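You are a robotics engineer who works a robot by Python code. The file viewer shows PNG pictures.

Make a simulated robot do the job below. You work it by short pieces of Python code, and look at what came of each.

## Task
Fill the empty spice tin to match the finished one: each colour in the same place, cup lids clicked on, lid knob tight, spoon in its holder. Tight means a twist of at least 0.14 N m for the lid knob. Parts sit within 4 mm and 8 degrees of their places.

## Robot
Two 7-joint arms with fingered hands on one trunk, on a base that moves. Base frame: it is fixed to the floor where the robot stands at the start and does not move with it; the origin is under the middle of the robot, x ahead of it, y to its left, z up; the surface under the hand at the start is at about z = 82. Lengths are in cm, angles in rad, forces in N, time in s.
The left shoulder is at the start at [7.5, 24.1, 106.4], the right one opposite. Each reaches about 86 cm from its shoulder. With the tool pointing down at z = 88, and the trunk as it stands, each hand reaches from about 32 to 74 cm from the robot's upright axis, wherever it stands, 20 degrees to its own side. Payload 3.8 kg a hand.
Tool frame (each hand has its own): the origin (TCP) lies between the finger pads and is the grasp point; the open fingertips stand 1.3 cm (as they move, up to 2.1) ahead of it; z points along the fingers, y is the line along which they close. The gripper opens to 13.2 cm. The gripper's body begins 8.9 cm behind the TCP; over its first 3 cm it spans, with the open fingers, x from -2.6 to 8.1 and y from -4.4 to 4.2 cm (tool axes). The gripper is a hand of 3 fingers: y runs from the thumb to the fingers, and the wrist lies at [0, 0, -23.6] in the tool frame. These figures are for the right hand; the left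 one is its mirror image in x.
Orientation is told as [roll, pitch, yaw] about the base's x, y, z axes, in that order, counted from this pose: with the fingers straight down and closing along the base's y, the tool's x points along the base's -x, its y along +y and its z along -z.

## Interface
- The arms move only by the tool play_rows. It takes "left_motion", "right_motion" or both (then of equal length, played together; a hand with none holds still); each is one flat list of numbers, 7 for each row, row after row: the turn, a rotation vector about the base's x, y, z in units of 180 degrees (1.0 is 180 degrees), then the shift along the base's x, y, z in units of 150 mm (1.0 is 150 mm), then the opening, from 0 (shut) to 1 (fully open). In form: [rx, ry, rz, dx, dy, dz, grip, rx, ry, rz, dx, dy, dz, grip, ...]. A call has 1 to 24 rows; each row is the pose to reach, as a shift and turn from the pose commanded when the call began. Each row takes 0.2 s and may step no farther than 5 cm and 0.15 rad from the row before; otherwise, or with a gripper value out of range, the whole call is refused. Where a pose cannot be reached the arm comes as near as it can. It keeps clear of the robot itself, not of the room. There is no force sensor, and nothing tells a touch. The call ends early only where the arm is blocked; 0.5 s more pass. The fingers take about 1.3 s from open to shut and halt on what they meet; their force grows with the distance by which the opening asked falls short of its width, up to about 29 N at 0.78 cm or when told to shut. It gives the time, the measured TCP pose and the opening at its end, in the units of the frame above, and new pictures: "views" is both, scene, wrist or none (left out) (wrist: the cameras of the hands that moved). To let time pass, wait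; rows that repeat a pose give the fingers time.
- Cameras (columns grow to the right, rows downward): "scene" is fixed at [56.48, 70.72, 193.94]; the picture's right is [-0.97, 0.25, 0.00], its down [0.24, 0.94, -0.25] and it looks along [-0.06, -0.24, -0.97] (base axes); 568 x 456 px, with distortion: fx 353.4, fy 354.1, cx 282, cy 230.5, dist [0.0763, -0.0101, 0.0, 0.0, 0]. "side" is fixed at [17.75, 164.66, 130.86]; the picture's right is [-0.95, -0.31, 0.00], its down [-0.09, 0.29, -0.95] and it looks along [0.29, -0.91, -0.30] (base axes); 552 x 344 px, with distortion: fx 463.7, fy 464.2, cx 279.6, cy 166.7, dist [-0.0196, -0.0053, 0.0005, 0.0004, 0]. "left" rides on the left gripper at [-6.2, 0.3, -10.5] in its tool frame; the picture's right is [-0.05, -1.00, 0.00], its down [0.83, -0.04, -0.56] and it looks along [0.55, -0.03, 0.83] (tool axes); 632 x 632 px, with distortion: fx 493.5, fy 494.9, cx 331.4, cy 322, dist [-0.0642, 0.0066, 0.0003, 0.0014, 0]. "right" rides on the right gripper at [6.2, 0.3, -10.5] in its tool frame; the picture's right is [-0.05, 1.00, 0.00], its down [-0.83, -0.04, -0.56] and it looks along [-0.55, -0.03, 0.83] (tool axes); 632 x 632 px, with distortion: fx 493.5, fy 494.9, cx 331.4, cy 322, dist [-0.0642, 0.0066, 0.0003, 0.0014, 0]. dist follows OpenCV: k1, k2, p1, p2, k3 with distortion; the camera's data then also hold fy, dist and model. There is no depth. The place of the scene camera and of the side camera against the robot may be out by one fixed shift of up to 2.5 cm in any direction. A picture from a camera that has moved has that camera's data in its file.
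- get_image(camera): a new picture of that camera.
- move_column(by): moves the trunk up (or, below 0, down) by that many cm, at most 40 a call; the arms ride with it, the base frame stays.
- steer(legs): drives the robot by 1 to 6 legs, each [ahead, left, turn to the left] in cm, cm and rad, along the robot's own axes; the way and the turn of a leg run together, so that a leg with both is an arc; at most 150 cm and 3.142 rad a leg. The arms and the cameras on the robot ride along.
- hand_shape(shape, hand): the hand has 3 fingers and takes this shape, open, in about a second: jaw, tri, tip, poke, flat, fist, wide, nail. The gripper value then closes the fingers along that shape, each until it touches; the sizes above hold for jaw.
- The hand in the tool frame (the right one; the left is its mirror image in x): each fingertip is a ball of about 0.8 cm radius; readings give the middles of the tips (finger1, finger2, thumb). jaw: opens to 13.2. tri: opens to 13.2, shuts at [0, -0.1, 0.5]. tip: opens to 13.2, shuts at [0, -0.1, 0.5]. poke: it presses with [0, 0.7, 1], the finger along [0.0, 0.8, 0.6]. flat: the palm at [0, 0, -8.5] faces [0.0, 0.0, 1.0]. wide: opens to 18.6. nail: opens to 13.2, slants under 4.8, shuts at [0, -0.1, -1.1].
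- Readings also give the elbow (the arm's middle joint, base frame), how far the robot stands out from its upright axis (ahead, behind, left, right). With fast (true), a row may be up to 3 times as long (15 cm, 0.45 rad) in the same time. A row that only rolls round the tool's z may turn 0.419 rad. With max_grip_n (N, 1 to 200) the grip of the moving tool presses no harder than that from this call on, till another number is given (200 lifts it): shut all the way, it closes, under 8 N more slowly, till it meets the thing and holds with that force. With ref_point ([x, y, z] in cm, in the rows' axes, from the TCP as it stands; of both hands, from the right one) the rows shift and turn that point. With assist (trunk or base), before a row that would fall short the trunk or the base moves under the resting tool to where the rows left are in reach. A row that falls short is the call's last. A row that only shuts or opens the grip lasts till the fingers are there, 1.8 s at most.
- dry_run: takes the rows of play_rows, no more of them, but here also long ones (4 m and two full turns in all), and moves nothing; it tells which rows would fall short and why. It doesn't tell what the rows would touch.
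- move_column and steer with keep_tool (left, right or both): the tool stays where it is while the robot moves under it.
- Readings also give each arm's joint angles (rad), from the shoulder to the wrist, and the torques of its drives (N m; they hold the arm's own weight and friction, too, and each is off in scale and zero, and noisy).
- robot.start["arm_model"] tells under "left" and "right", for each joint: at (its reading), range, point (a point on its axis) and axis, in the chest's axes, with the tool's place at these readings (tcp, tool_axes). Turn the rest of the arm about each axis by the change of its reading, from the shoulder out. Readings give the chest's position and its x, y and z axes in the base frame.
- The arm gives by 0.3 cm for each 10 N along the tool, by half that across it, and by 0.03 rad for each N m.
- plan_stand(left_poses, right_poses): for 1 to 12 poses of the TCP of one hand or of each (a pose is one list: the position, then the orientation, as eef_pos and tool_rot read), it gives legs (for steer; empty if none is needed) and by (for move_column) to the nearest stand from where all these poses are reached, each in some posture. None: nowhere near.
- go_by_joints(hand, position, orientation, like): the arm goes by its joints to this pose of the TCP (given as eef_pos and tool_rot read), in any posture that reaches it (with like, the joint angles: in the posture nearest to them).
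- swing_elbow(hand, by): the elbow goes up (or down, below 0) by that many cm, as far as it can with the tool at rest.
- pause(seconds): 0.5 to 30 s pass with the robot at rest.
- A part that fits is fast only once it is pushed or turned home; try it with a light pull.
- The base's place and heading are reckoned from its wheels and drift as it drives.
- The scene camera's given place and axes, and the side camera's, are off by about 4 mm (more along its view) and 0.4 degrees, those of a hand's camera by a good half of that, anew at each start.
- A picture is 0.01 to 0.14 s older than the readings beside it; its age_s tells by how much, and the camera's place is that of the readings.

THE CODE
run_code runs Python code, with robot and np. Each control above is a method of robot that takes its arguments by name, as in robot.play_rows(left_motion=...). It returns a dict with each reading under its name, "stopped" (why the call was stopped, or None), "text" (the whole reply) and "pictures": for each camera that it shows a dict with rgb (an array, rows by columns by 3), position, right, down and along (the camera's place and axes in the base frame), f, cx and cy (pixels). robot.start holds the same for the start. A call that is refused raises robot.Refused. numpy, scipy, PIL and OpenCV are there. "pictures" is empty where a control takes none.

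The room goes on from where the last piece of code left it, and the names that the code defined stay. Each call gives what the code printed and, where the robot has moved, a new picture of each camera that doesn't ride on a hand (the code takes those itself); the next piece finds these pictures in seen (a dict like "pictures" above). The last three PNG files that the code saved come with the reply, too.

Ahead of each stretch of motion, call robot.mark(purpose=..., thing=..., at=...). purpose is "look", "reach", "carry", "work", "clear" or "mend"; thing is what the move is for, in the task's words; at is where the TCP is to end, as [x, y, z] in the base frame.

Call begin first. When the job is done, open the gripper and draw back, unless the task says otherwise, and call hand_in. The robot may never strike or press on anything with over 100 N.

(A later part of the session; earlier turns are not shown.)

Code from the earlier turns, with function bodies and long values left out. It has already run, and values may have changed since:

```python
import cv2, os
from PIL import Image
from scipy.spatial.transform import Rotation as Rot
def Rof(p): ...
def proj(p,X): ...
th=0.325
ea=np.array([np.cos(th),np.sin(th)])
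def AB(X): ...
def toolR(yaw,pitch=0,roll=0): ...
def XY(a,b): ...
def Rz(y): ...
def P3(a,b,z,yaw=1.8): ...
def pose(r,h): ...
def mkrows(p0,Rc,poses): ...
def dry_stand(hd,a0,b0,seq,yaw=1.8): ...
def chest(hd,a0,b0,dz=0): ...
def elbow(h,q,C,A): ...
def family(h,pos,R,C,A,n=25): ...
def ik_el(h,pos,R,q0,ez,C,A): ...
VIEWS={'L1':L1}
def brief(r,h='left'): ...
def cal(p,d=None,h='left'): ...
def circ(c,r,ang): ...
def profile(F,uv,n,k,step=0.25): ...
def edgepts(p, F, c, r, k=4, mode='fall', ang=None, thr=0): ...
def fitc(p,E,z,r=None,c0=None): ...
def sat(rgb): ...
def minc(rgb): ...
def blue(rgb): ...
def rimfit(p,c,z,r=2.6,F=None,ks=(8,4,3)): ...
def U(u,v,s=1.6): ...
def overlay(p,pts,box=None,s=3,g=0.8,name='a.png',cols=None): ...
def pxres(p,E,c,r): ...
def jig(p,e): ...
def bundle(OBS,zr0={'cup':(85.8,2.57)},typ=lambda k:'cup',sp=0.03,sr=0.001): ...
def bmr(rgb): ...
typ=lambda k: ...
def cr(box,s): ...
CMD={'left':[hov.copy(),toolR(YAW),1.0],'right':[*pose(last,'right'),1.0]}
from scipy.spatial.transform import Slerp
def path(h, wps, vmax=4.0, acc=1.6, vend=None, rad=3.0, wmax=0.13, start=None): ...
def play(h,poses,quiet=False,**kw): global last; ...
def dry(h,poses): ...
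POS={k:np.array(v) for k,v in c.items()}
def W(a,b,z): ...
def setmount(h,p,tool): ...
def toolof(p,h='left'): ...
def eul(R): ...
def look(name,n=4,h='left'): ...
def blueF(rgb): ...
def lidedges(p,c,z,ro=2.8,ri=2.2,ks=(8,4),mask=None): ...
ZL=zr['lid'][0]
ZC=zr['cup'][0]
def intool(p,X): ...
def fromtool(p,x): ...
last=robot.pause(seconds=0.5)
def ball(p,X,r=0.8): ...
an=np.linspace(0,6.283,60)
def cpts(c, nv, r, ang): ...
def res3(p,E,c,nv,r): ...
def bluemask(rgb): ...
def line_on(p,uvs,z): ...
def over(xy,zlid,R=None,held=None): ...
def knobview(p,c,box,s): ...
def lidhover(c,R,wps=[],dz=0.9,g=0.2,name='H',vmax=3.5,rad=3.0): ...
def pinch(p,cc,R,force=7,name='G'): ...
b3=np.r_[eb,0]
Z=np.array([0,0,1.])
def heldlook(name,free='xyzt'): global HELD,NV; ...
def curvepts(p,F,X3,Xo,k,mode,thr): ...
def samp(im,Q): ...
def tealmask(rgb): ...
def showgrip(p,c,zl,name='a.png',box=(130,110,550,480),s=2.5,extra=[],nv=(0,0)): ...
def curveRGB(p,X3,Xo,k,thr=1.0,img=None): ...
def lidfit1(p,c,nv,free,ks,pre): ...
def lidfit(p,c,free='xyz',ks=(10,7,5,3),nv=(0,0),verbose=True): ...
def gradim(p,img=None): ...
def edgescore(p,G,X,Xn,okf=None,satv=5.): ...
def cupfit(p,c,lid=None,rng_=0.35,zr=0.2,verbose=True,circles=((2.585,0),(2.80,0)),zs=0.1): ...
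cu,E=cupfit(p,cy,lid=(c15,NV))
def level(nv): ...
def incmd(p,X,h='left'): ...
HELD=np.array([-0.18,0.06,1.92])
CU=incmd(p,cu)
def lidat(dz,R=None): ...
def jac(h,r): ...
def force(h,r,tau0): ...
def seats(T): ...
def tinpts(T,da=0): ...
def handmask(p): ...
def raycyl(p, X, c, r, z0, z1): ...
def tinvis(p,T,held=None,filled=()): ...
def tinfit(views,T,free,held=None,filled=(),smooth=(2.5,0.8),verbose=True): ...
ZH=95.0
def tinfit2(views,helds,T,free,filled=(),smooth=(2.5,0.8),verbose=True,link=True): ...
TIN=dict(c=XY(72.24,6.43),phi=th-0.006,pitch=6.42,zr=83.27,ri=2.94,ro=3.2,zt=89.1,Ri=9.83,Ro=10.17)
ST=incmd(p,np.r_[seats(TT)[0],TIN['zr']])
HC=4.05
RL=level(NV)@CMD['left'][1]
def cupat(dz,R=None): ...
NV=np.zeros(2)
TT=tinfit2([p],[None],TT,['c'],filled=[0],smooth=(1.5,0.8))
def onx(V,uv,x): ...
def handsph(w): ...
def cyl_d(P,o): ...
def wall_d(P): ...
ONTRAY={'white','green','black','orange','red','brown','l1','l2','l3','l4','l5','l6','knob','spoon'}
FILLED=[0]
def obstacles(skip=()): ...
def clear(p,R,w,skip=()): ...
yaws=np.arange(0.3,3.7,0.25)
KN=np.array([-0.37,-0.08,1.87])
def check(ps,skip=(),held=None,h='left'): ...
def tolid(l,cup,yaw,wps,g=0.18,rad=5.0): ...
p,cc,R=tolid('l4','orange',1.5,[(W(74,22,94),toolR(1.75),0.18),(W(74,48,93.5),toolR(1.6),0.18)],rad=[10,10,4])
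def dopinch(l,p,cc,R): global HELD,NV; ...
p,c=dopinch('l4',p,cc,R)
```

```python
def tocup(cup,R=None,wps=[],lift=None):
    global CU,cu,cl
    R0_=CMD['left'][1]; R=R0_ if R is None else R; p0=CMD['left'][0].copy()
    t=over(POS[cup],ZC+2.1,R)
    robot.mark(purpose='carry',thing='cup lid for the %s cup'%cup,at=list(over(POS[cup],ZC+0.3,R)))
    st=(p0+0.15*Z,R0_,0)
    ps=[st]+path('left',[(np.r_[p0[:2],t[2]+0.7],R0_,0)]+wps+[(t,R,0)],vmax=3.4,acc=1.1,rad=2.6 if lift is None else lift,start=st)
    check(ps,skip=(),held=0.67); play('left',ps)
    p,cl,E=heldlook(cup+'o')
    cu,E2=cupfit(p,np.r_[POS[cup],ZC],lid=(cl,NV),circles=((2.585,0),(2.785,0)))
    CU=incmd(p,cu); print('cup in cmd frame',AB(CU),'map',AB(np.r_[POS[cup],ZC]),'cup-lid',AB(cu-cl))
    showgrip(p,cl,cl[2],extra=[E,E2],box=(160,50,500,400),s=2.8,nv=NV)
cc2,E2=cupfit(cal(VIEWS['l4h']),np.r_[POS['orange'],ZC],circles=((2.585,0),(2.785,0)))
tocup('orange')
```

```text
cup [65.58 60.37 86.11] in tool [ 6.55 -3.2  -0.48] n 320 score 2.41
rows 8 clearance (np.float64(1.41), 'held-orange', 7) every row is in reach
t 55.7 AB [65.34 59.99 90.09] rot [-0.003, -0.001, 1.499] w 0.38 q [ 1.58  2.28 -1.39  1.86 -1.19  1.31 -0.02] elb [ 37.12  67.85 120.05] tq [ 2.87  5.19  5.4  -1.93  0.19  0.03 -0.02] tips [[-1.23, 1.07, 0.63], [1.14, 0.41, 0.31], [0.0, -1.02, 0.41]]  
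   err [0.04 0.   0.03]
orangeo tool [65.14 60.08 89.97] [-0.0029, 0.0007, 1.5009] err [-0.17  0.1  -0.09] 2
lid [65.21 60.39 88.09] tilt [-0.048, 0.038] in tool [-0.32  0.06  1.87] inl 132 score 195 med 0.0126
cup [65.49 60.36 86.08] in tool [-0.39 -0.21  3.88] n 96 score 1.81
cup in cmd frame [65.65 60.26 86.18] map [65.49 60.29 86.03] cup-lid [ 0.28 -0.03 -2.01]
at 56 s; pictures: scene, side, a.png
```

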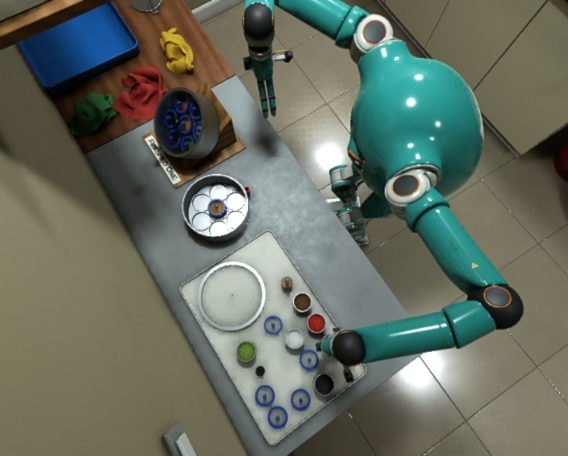

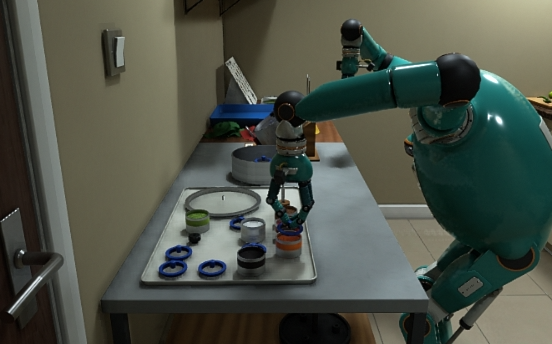

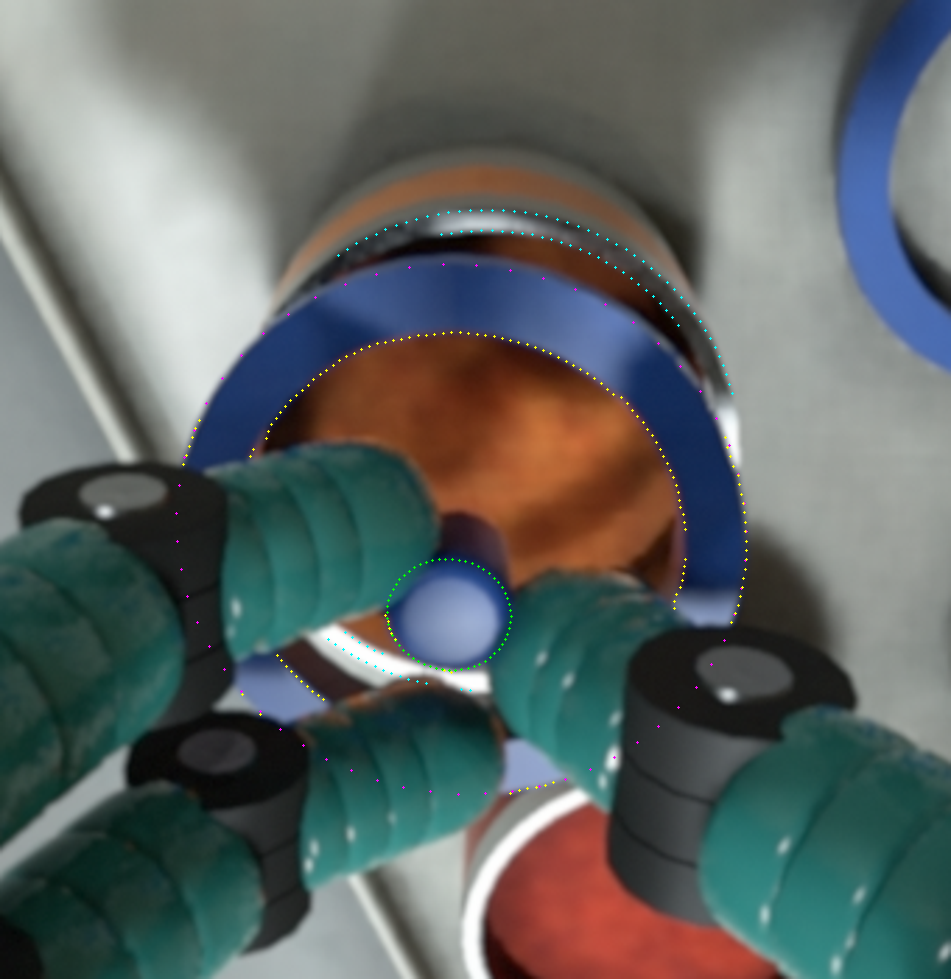

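```python
def seatlid(cup,depth=-0.5,Rup=None):
    global RL,NV
    R=CMD['left'][1]; RL=level(NV)@R; Rh=Slerp([0,1],Rot.from_matrix([R,RL]))(0.6).as_matrix(); tau0=np.array(last['left_joint torques'])
    robot.mark(purpose='work',thing='cup lid on the %s cup'%cup,at=list(lidat(0.3)))
    play('left',[(lidat(1.7,Rh),Rh,0),(lidat(1.2),RL,0),(lidat(0.8),RL,0),(lidat(0.45),RL,0),(lidat(0.1),RL,0),(lidat(-0.25),RL,0),(lidat(depth),RL,0)])
    F=force('left',last,tau0); NV=np.zeros(2); p,c,E=heldlook(cup+'p'); print('press F',F,'lid over rim',(c[2]-ZC).round(2))
    i1=showgrip(p,c,c[2],extra=[E],box=(160,50,500,400),s=2.2,nv=NV,name=None)
    ok=c[2]-ZC<0.52 and np.linalg.norm(NV)<0.05
    if ok:
        Rm=Slerp([0,1],Rot.from_matrix([RL,R]))(0.5).as_matrix()
        play('left',[(lidat(0.2),RL,0),(lidat(0.65),RL,0),(lidat(1.15,Rm),Rm,0)])
        p,c,E=heldlook(cup+'u'); i1=np.hstack([i1,showgrip(p,c,c[2],extra=[E,proj(p,cpts(c-HC*np.r_[NV,1],NV,2.77,an)[0])],box=(160,50,500,400),s=2.2,nv=NV,name=None)])
    Image.fromarray(i1).save('a.png')
seatlid('orange')
```

```text
t 57.5 AB [65.68 59.92 88.02] rot [0.053, -0.019, 1.502] w 0.35 q [ 1.54  2.21 -1.39  1.83 -1.23  1.32  0.01] elb [ 39.22  67.74 119.51] tq [ 1.58  4.31  2.26 -0.73 -0.17 -0.06  0.02] tips [[-1.15, 1.25, 0.56], [1.25, 0.34, 0.3], [-0.03, -0.86, 0.29]]  
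   err [0.01 0.04 0.48]
orangep tool [65.68 59.8  88.06] [0.0538, -0.0193, 1.501] err [ 0.01 -0.08  0.52] 0
lid [65.55 60.19 86.28] tilt [-0.007, 0.012] in tool [-0.28  0.18  1.8 ] inl 124 score 204 med 0.0083
press F [-0.14  1.57 -8.42] lid over rim 0.25
t 58.6 AB [65.77 59.82 89.14] rot [0.034, -0.012, 1.501] w 0.33 q [ 1.55  2.23 -1.37  1.84 -1.21  1.32 -0.01] elb [ 38.51  67.65 119.89] tq [ 3.65  5.82  5.93 -1.81  0.06  0.12  0.08] tips [[-1.16, 1.11, 0.59], [1.23, 0.4, 0.4], [-0.05, -1.2, 0.34]]  
   err [ 0.02 -0.08  0.02]
orangeu tool [65.7  59.89 89.21] [0.0323, -0.0124, 1.4994] err [-0.05 -0.01  0.09] 1
lid [65.78 60.23 87.27] tilt [-0.004, -0.009] in tool [-0.32 -0.    1.94] inl 141 score 223 med 0.0088
at 59 s; pictures: scene, side, a.png
```

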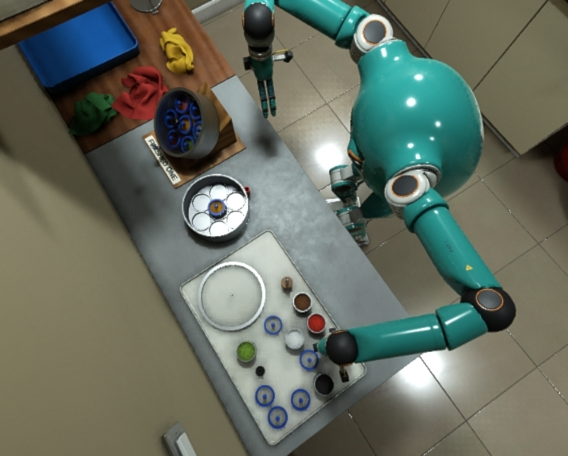

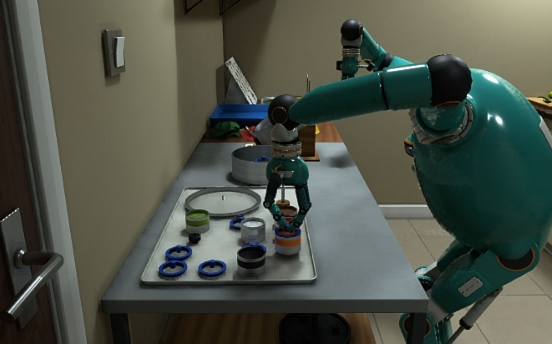

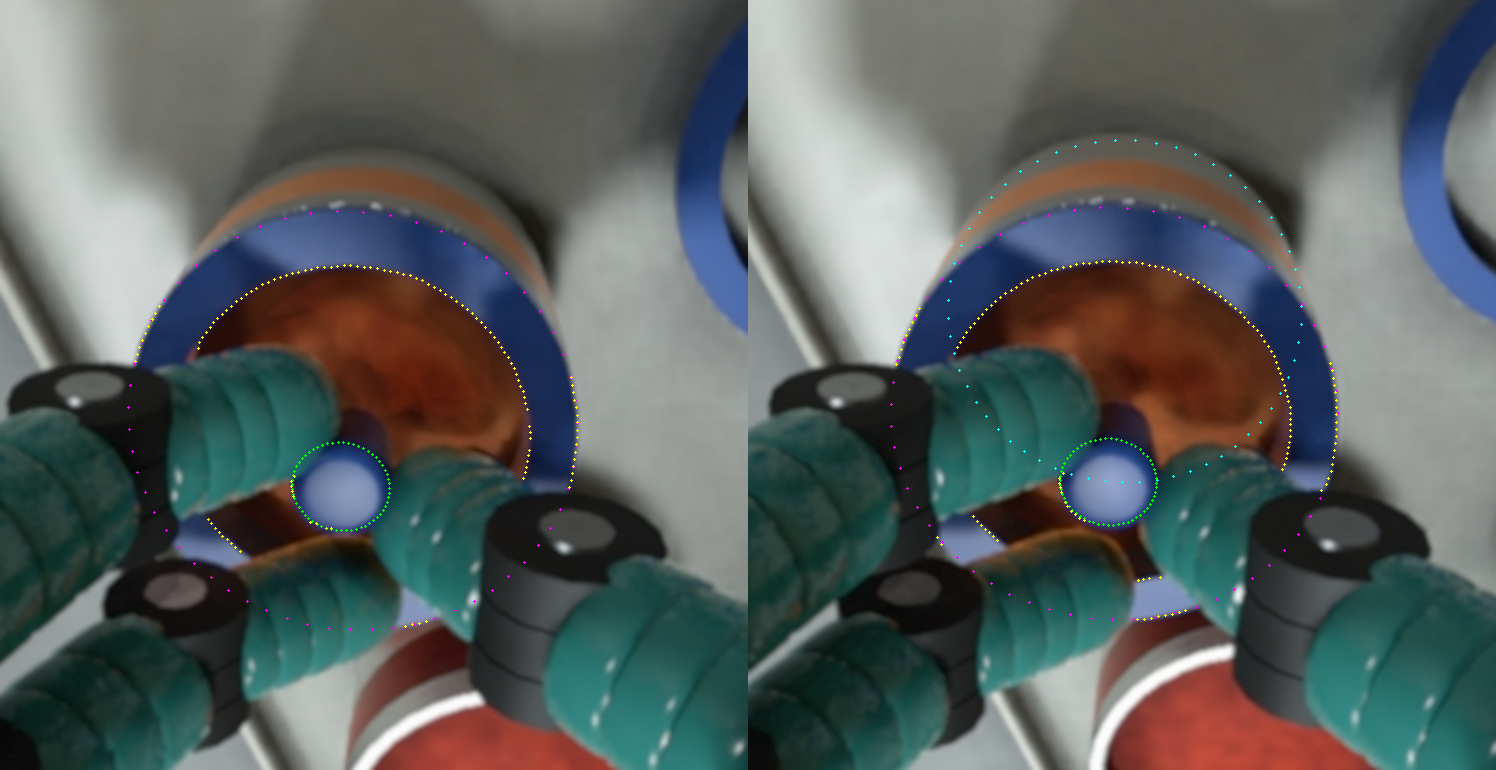

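```python
SEAT={'yellow':0,'brown':1,'orange':2,'black':3,'red':4,'green':5,'white':6}
def totin(cup,yaw,wps,zstop=91.3,rad=None):
    global ST,TT
    ONTRAY.discard(cup); s=SEAT[cup]; S=seats(TIN)[s]; Rc=CMD['left'][1]; p0=CMD['left'][0].copy()
    Rlev=level(NV)@Rc; y0=eul(Rc)[2]
    def Ry(y): return Rz(y-y0)@Rlev
    R=Ry(yaw); t=over(S,zstop,R); zc=ZH+HELD[2]
    robot.mark(purpose='carry',thing='%s cup'%cup,at=list(over(S,86.45,R)))
    wl=[(np.r_[p0[:2],zc-2.5],Ry(y0),0)]+[(W(a,b,zc+dz),Ry(y0+(yaw-y0)*f),0) for a,b,dz,f in wps]+[(np.r_[t[:2],zc+0.6],R,0),(t,R,0)]
    ps=path('left',wl,vmax=4.2,acc=1.1,rad=rad or [4]+[10]*len(wps)+[2.6])
    check(ps,held=HC); play('left',ps); measure_seat(cup)
def measure_seat(cup):
    global ST,TT
    s=SEAT[cup]; p,c,E=heldlook(cup+'t'); T0=dict(TIN); T0['c']=TIN['c']+(p['tool'][0]-CMD['left'][0])[:2]*0.5
    TT=tinfit2([p],[c],T0,['c'],filled=FILLED,smooth=(2,0.8))
    ST=incmd(p,np.r_[seats(TT)[s],TIN['zr']]); ST[2]=TIN['zr']+0.05
    print('seat in cmd frame',AB(ST),'map',AB(np.r_[seats(TIN)[s],0])[:2],'cup bottom - seat',AB(c-HC*np.r_[NV,1]-np.r_[seats(TT)[s],TIN['zr']]))
    showgrip(p,c,c[2],extra=[E,proj(p,tinpts(TT)[tinvis(p,TT,c,FILLED)])],box=(0,0,632,632),s=1.7,nv=NV)
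totin('orange',1.55,[(73.5,45,0,0.3)])
```

```text
rows 18 clearance (np.float64(0.6), 'held-tin', 16) every row is in reach
t 62.8 AB [75.57 11.9  93.17] rot [0.028, 0.005, 1.547] w 0.2 q [ 2.    0.91 -1.19  1.19 -1.5   1.75  0.81] elb [ 61.86  37.63 111.55] tq [17.53  3.74  5.61  0.86  0.1   0.04  0.01] tips [[-1.16, 1.11, 0.59], [1.25, 0.31, 0.34], [-0.03, -1.03, 0.4]]  
   err [ 0.22  0.15 -0.07]
oranget tool [75.43 11.86 93.17] [0.0288, 0.0059, 1.5452] err [ 0.08  0.1  -0.07] 1
lid [75.47 12.16 91.28] tilt [-0.049, 0.036] in tool [-0.31  0.02  1.89] inl 136 score 184 med 0.0106
tin [72.18  6.51] {'phi': -0.003, 'pitch': 6.42, 'zr': 83.27, 'ri': 2.94, 'ro': 3.2, 'zt': 89.1, 'Ri': 9.83, 'Ro': 10.17} score 2.35 n 490
seat in cmd frame [75.33 12.   83.32] map [75.41 12.07] cup bottom - seat [ 0.26 -0.05  3.96]
at 63 s; pictures: scene, side, a.png
```

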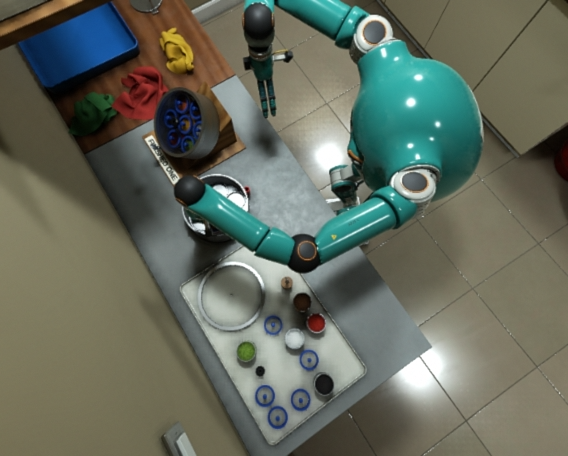

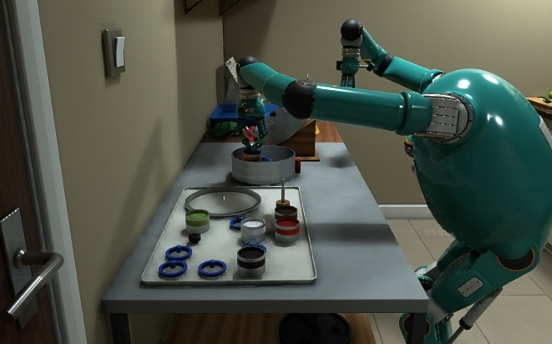

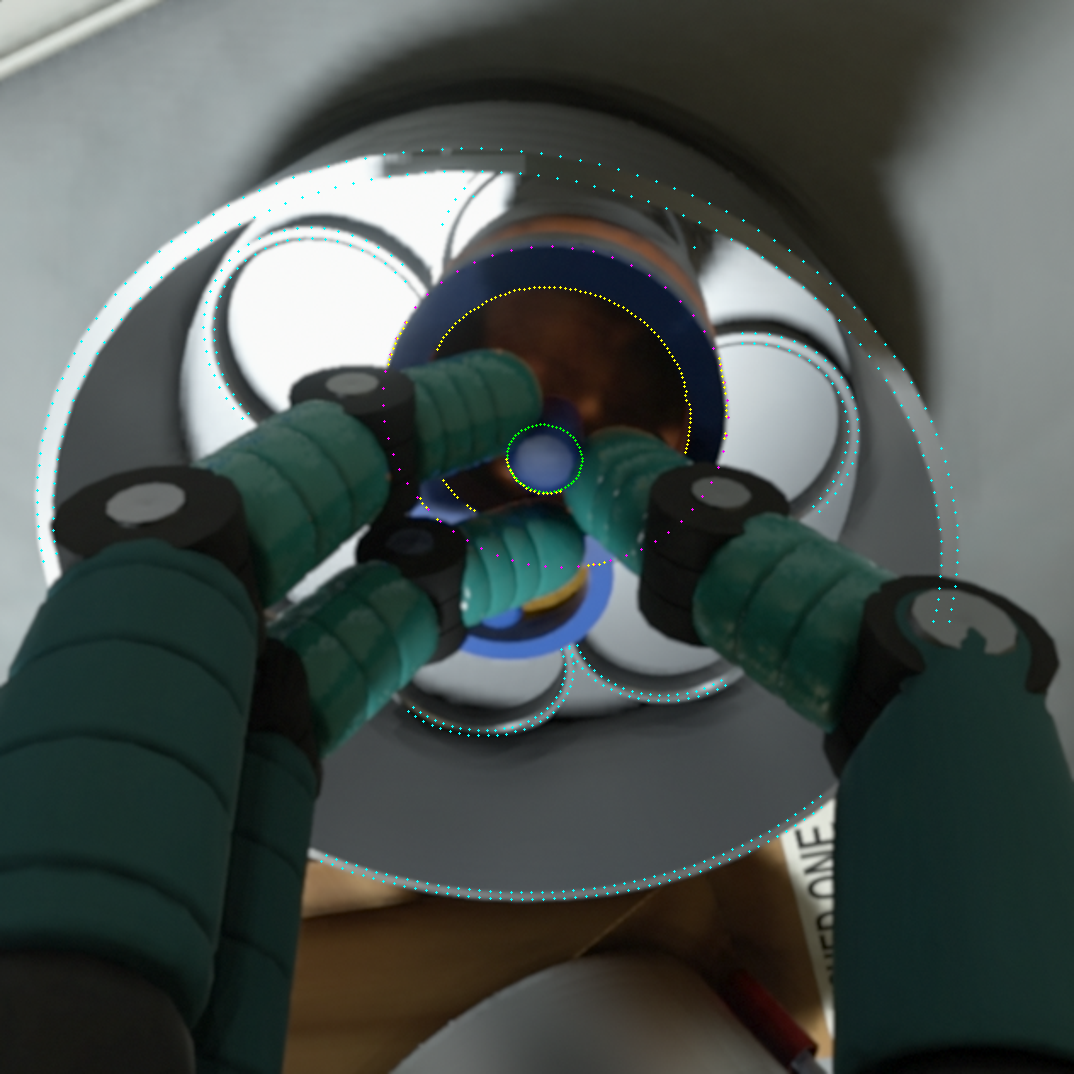

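```python
def setcup(cup):
    global RL,NV,TT
    R=CMD['left'][1]; RL=level(NV)@R; Rh=Slerp([0,1],Rot.from_matrix([R,RL]))(0.6).as_matrix(); tau0=np.array(last['left_joint torques']); s=SEAT[cup]
    ps=[(cupat(3.5,Rh),Rh,0),(cupat(2.4),RL,0),(cupat(1.3),RL,0),(cupat(0.5),RL,0),(cupat(-0.1),RL,0),(cupat(-0.65),RL,0),(cupat(-1.08),RL,0)]
    print('hand clearance',clear(ps[-1][0],RL,2.0)); play('left',ps)
    F=force('left',last,tau0); NV=np.zeros(2); p,c,E=heldlook(cup+'s')
    TT=tinfit2([p],[c],TT,['c'],filled=FILLED,smooth=(1.5,0.8)); print('F',F,'lid - seat',AB(c-np.r_[seats(TT)[s],TIN['zr']]))
    showgrip(p,c,c[2],extra=[E,proj(p,tinpts(TT)[tinvis(p,TT,c,FILLED)])],box=(0,0,632,632),s=1.5,nv=NV)
setcup('orange')
```

```text
hand clearance (1.33, 'tin')
t 64.5 AB [75.43 11.59 88.4 ] rot [0.083, -0.014, 1.547] w 0.2 q [ 1.95  0.85 -1.22  1.12 -1.51  1.72  0.78] elb [ 61.77  36.2  109.46] tq [14.83  3.22  3.93  1.14  0.1   0.   -0.02] tips [[-1.16, 1.11, 0.59], [1.25, 0.31, 0.34], [-0.03, -1.03, 0.4]]  
   err [ 0.04 -0.04  0.23]
oranges tool [75.44 11.56 88.42] [0.0845, -0.0122, 1.5457] err [ 0.05 -0.07  0.25] 0
lid [75.39 11.94 86.65] tilt [-0.014, -0.01] in tool [-0.32  0.03  1.78] inl 55 score 149 med 0.0102
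tin [72.16  6.48] {'phi': -0.003, 'pitch': 6.42, 'zr': 83.27, 'ri': 2.94, 'ro': 3.2, 'zt': 89.1, 'Ri': 9.83, 'Ro': 10.17} score 2.16 n 428
F [-0.32  0.07 -5.08] lid - seat [ 0.   -0.08  3.38]
at 64 s; pictures: scene, side, a.png
```

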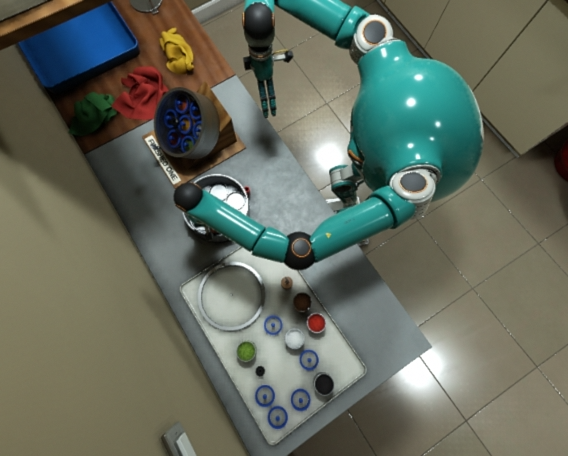

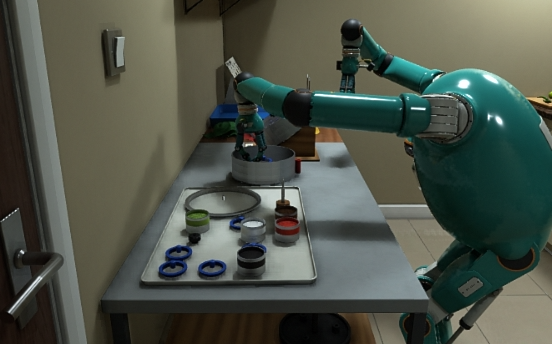

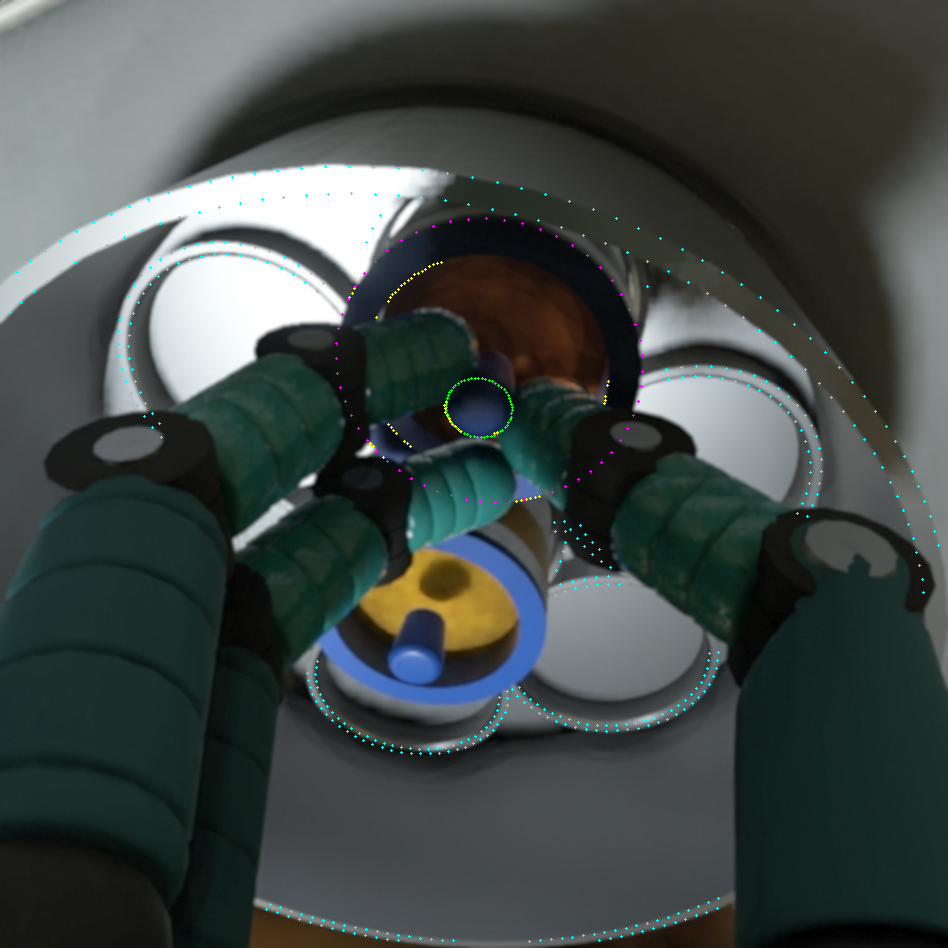

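```python
def release(cup):
    p0,R,_=CMD['left']; p0=p0.copy()
    robot.mark(purpose='clear',thing='%s cup'%cup,at=list(p0+[0,0,5]))
    play('left',[(p0+0.2*Z,R,0.15),(p0+0.35*Z,R,0.15),(p0+1.4*Z,R,0.15),(p0+3.2*Z,R,0.15)],quiet=True); FILLED.append(SEAT[cup])
    print('after release w',last['left_gripper_width'],last['left_fingertips'])
    V=look(cup+'r',n=3); p=cal(V); c,nv,E=lidfit(p,np.r_[seats(TIN)[SEAT[cup]],86.45],'xyzt')
    showgrip(p,c,c[2],extra=[E],box=(0,0,632,632),s=1.1,nv=nv,name='b.png')
    if c[2]>86.8: raise RuntimeError('cup high')
    return p0
p0=release('orange')
print([ (y,clear(np.r_[POS['l5'],ZL]-toolR(y)@KN,toolR(y),2.4,skip=('l5',))) for y in (1.8,2.0,2.15)])
p,cc,R=tolid('l5','white',2.0,[(np.r_[p0[:2],94.2],toolR(1.6),0.18),(W(75,40,93.5),toolR(1.9),0.18)],rad=[3,10,4])
```

```text
after release w 1.98 [[-1.22, 1.83, 0.48], [1.24, 1.69, 0.49], [0.03, -1.83, 0.35]]
oranger tool [75.35 11.59 91.27] [0.0853, -0.0125, 1.5439] err [-0.04 -0.04 -0.1 ] 0
lid [75.23 11.95 86.43] tilt [0.015, 0.001] in tool [-0.24 -0.18  4.84] inl 218 score 227 med 0.0122
[(1.8, (2.84, 'white')), (2.0, (2.32, 'white')), (2.15, (1.96, 'white'))]
rows 16 clearance (2.29, 'white', 14) every row is in reach
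t 69.3 AB [72.92 59.92 85.69] rot [0.002, 0.004, 1.996] w 2.36 q [ 1.44  2.02 -1.31  1.56 -1.19  1.27  0.4 ] elb [ 44.53  65.93 116.84] tq [ 5.04  7.84  5.14 -1.16  0.07 -0.02  0.04] tips [[-1.2, 2.02, 0.42], [1.19, 1.91, 0.53], [-0.01, -2.07, 0.41]]  
   err [-0.1  -0.18  0.01]
l5h tool [72.83 60.01 85.67] [0.0002, 0.0068, 1.9976] err [-0.19 -0.09 -0.01] 0
lid [73.16 60.47 82.99] tilt [0.0, 0.0] in tool [-0.44 -0.38  2.68] inl 223 score 257 med 0.0085
at 69 s; pictures: scene, side, b.png, a.png
```

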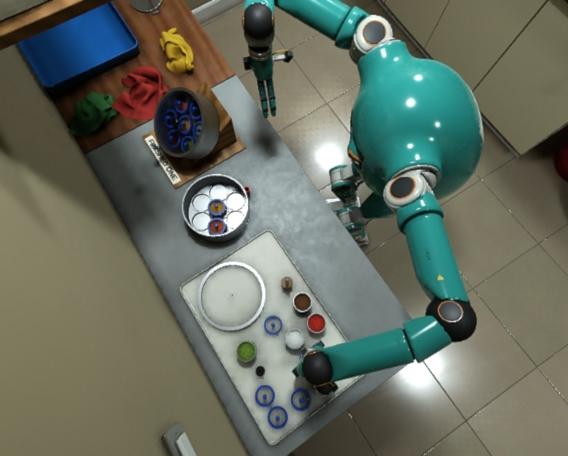

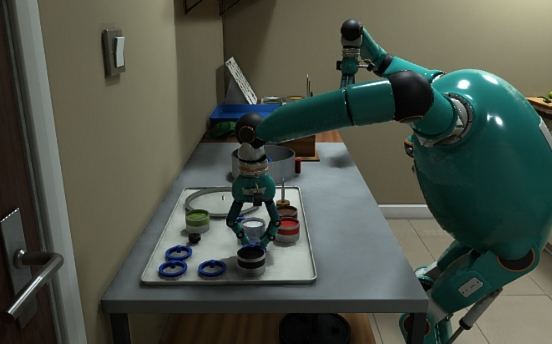

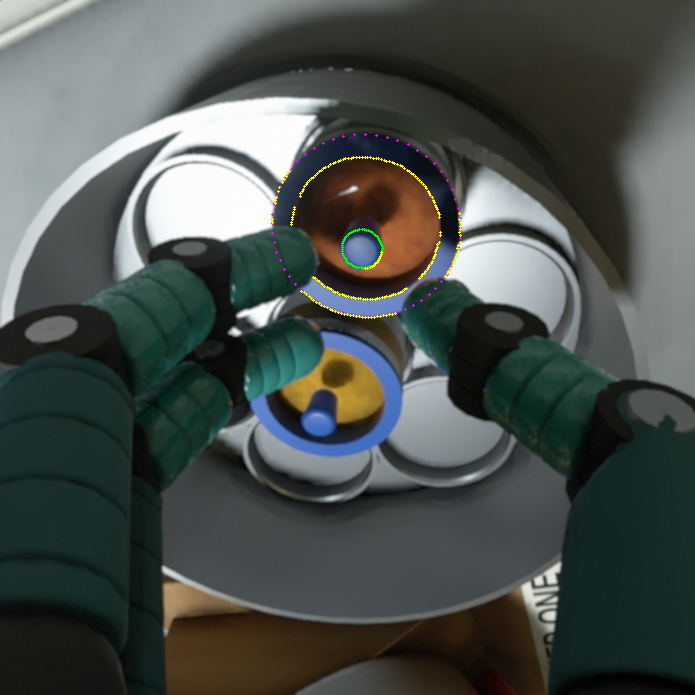

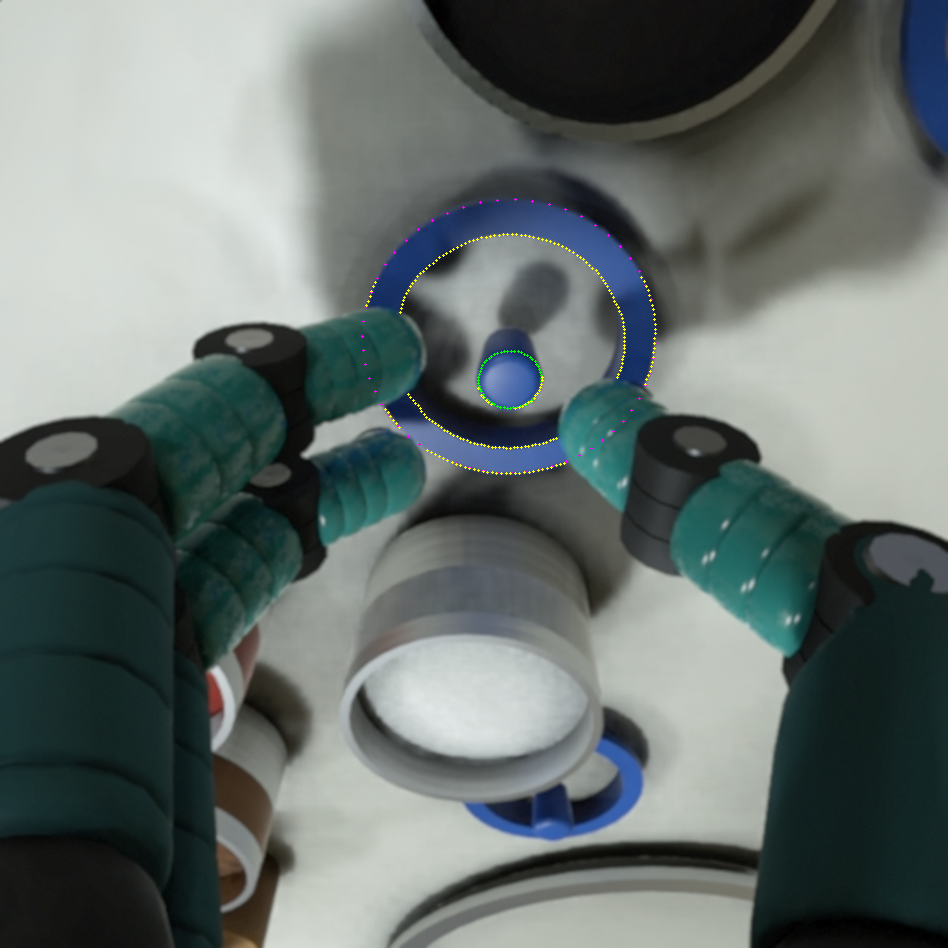

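```python
def refine_cup(cup,view):
    q=cal(VIEWS[view]); c,E=cupfit(q,np.r_[POS[cup],ZC],circles=((2.585,0),(2.785,0)),rng_=0.45); POS[cup]=incmd(q,c)[:2]; print(cup,'cmd frame',AB(incmd(q,c)))
def pinch_ok():
    assert -0.47<HELD[0]<-0.12 and HELD[2]<2.03 and 0.15<last['left_gripper_width']<0.7, 'pinch doubtful'
refine_cup('white','l5h')
p,c=dopinch('l5',p,cc,R); pinch_ok(); os.replace('a.png','b.png')
tocup('white')
```

```text
cup [73.5  53.25 86.16] in tool [ 6.79  0.02 -0.44] n 320 score 1.5
white cmd frame [73.71 53.35 86.12]
corr [ 0.29  0.1  -0.81]
t 71.5 AB [73.29 60.13 84.82] rot [0.0, 0.004, 1.996] w 0.28 q [ 1.43  2.01 -1.32  1.54 -1.19  1.25  0.4 ] elb [ 45.14  66.22 116.68] tq [ 5.2   7.28  5.18 -1.59  0.1   0.04  0.  ] tips [[-1.24, 1.29, 0.6], [1.18, 0.59, 0.56], [0.03, -1.06, 0.41]]  
   err [-0.03 -0.08 -0.05]
l5g tool [73.18 60.16 84.77] [-0.0004, 0.0066, 1.9968] err [-0.13 -0.05 -0.1 ] 0
lid [73.18 60.55 82.93] tilt [0.013, 0.013] in tool [-0.4  -0.04  1.84] inl 135 score 224 med 0.0095
rows 8 clearance (np.float64(1.4), 'held-white', 3) every row is in reach
t 73.4 AB [73.82 52.93 89.94] rot [0.0, 0.002, 1.996] w 0.18 q [ 1.49  1.95 -1.13  1.63 -1.26  1.45  0.62] elb [ 46.51  65.33 116.16] tq [ 6.83  6.87  5.91 -1.1   0.12  0.06  0.01] tips [[-1.26, 1.01, 0.51], [1.23, 0.24, 0.26], [0.06, -0.84, 0.41]]  
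   err [ 0.11 -0.01 -0.03]
whiteo tool [73.6  52.89 89.91] [-0.0008, 0.0036, 1.9967] err [-0.11 -0.05 -0.06] 1
lid [73.37 52.96 88.03] tilt [-0.076, -0.023] in tool [-0.1   0.22  1.88] inl 121 score 191 med 0.0063
cup [73.37 53.62 86.03] in tool [-0.76  0.16  3.88] n 120 score 1.29
cup in cmd frame [73.48 53.68 86.09] map [73.71 53.35 86.03] cup-lid [-0.    0.66 -2.  ]
at 73 s; pictures: scene, side, b.png, a.png
```

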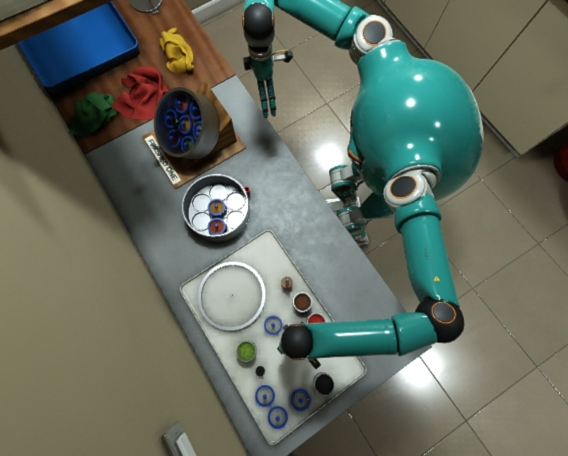

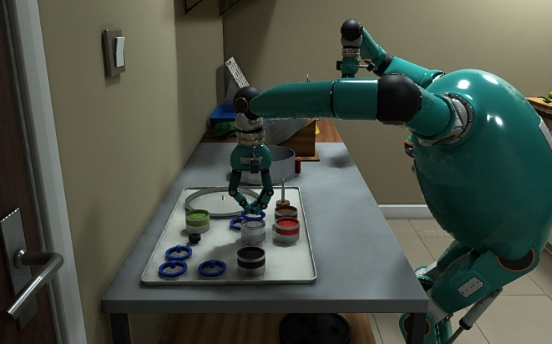

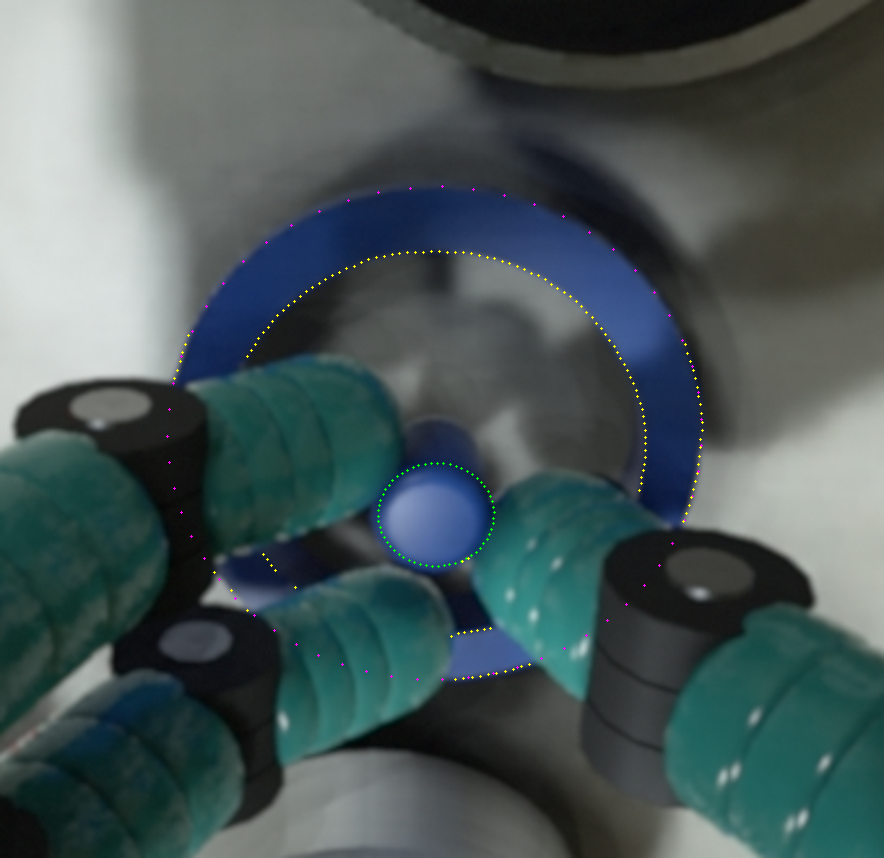

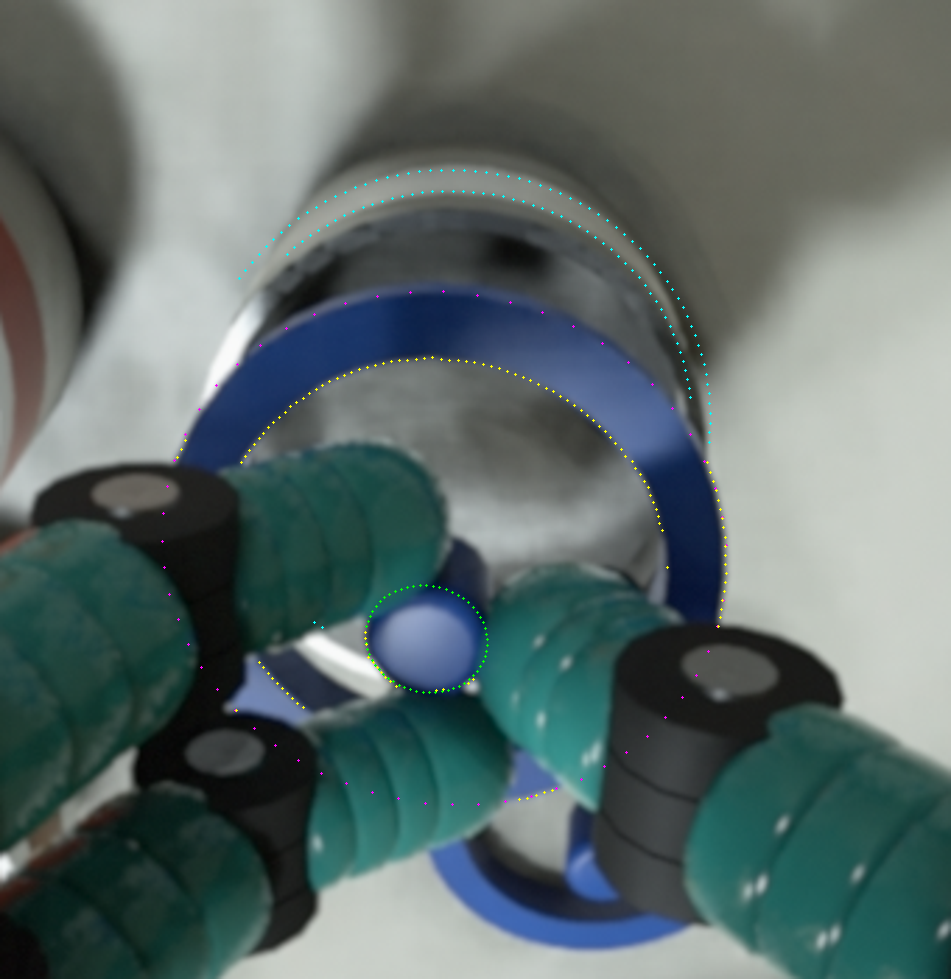

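```python
p=cal(VIEWS['whiteo'])
cu,E2=cupfit(p,np.r_[XY(73.55,53.25),ZC],lid=(cl,NV),circles=((2.585,0),(2.785,0)),rng_=0.2)
CU=incmd(p,cu); print(AB(CU),AB(cu-cl))
_=overlay(p,[E2,proj(p,circ(cu,2.785,an))],(210,90,450,310),4.4,g=.6)
```

```text
cup [73.42 53.28 86.11] in tool [-0.41  0.14  3.81] n 117 score 1.22
[73.53 53.34 86.16] [ 0.05  0.32 -1.93]
at 73 s; pictures: a.png
```

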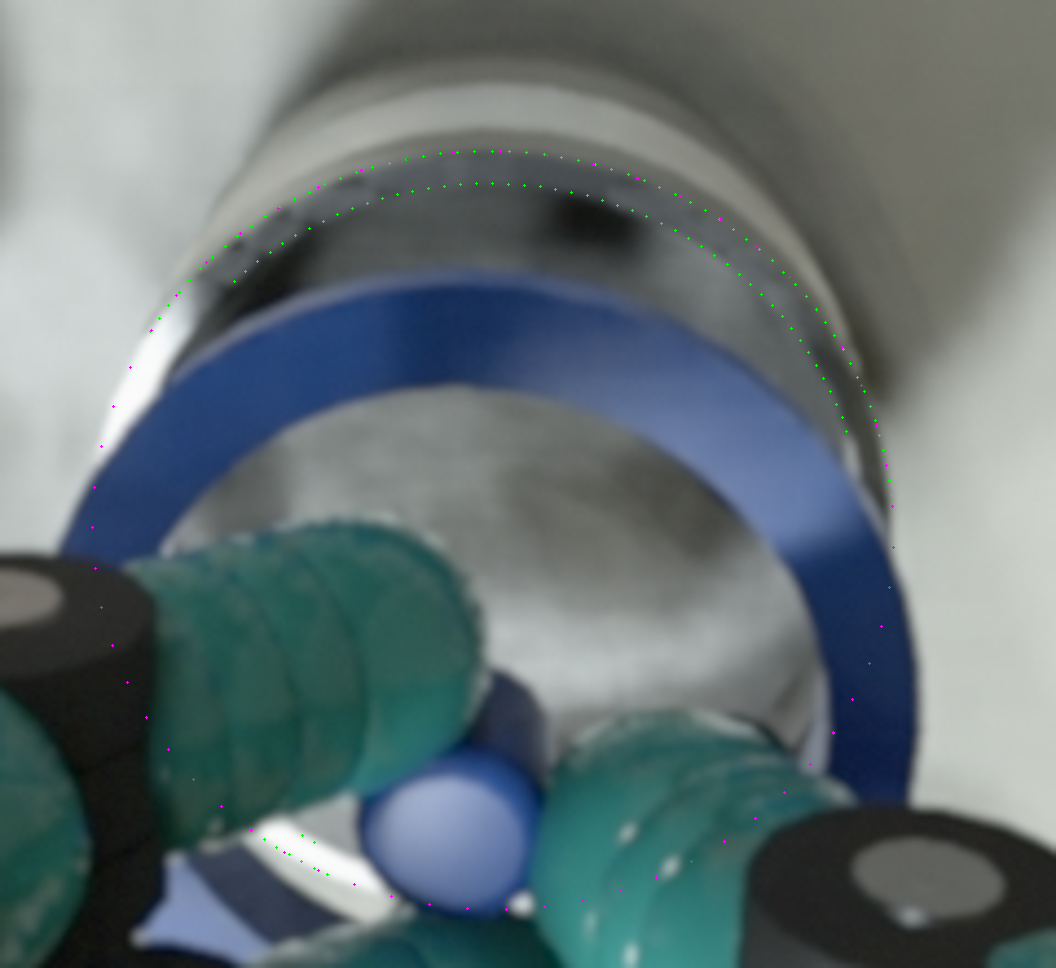

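```python
CU=CU-0.03*b3-0.04*Z
seatlid('white',depth=-0.55)
```

```text
t 75.2 AB [73.95 53.27 88.08] rot [0.069, 0.014, 2.0] w 0.22 q [ 1.46  1.89 -1.14  1.54 -1.23  1.47  0.56] elb [ 47.98  64.43 114.99] tq [3.05 4.97 0.98 1.43 0.18 0.17 0.09] tips [[-1.26, 1.01, 0.51], [1.23, 0.24, 0.26], [0.0, -0.77, 0.29]]  
   err [ 0.05 -0.01  0.65]
whitep tool [73.99 53.14 88.17] [0.0681, 0.015, 1.9972] err [ 0.09 -0.14  0.74] 0
lid [73.55 53.11 86.34] tilt [-0.01, 0.032] in tool [-0.05  0.31  1.85] inl 110 score 179 med 0.0101
press F [ -1.71  -0.45 -11.98] lid over rim 0.31
t 76.2 AB [73.93 53.29 89.22] rot [0.039, 0.008, 1.996] w 0.1 q [ 1.47  1.92 -1.13  1.58 -1.24  1.47  0.58] elb [ 47.57  64.95 115.67] tq [ 6.72  7.41  6.18 -1.12  0.2   0.05 -0.02] tips [[-1.26, 1.01, 0.51], [1.2, 0.18, 0.29], [-0.02, -0.87, 0.45]]  
   err [ 0.01 -0.02  0.1 ]
whiteu tool [74.   53.28 89.15] [0.0391, 0.0111, 1.9979] err [ 0.09 -0.03  0.03] 2
lid [73.71 53.27 87.22] tilt [-0.001, 0.027] in tool [-0.03  0.22  1.94] inl 108 score 195 med 0.0069
at 76 s; pictures: scene, side, a.png
```

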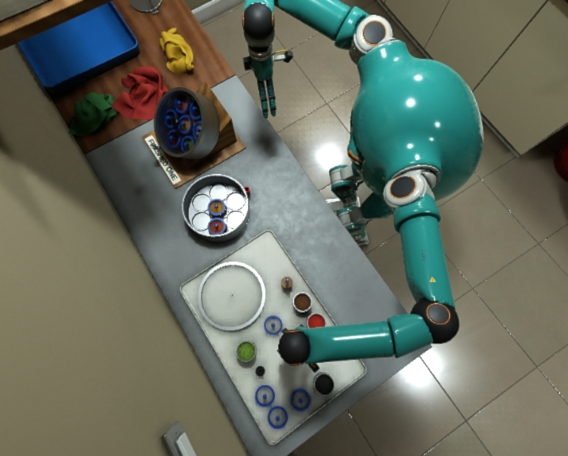

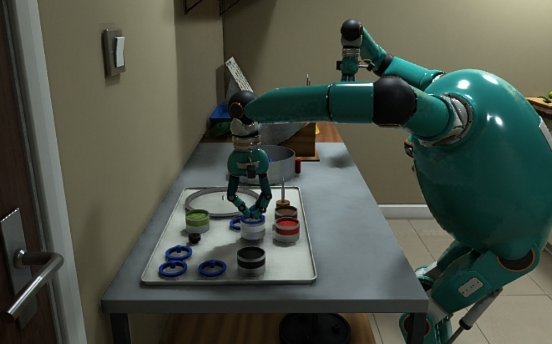

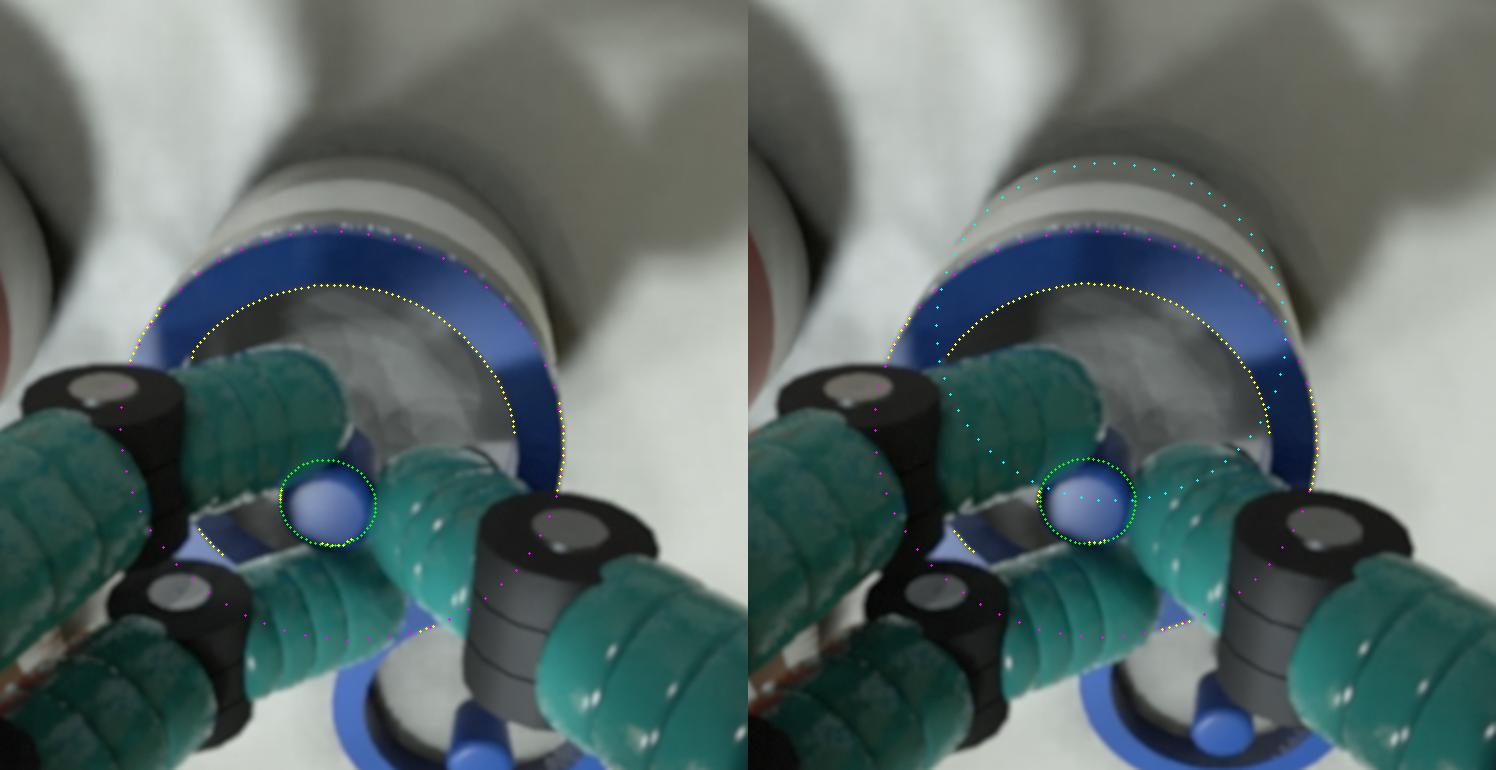

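```python
totin('white',2.15,[(75,35,0,0.4)])
```

```text
rows 18 clearance (np.float64(0.6), 'held-tin', 16) every row is in reach
t 80.3 AB [75.47  0.93 93.27] rot [0.039, -0.016, 2.146] w 0.0 q [ 2.15  0.5  -1.26  0.59 -1.51  1.74  1.25] elb [ 57.95  23.98 112.29] tq [18.74  3.93  3.03  0.74  0.11  0.04  0.  ] tips [[-1.21, 0.98, 0.56], [1.11, 0.09, 0.15], [-0.02, -0.87, 0.45]]  
   err [-0.21 -0.03  0.04]
whitet tool [75.34  0.97 93.32] [0.0371, -0.0135, 2.1455] err [-0.33  0.01  0.1 ] 0
lid [75.    0.92 91.4 ] tilt [0.01, -0.001] in tool [-0.01  0.27  1.93] inl 81 score 161 med 0.004
tin [72.11  6.49] {'phi': -0.003, 'pitch': 6.42, 'zr': 83.27, 'ri': 2.94, 'ro': 3.2, 'zt': 89.1, 'Ri': 9.83, 'Ro': 10.17} score 2.06 n 332
seat in cmd frame [75.62  0.96 83.32] map [75.37  0.95] cup bottom - seat [-0.34  0.01  4.08]
at 80 s; pictures: scene, side, a.png
```

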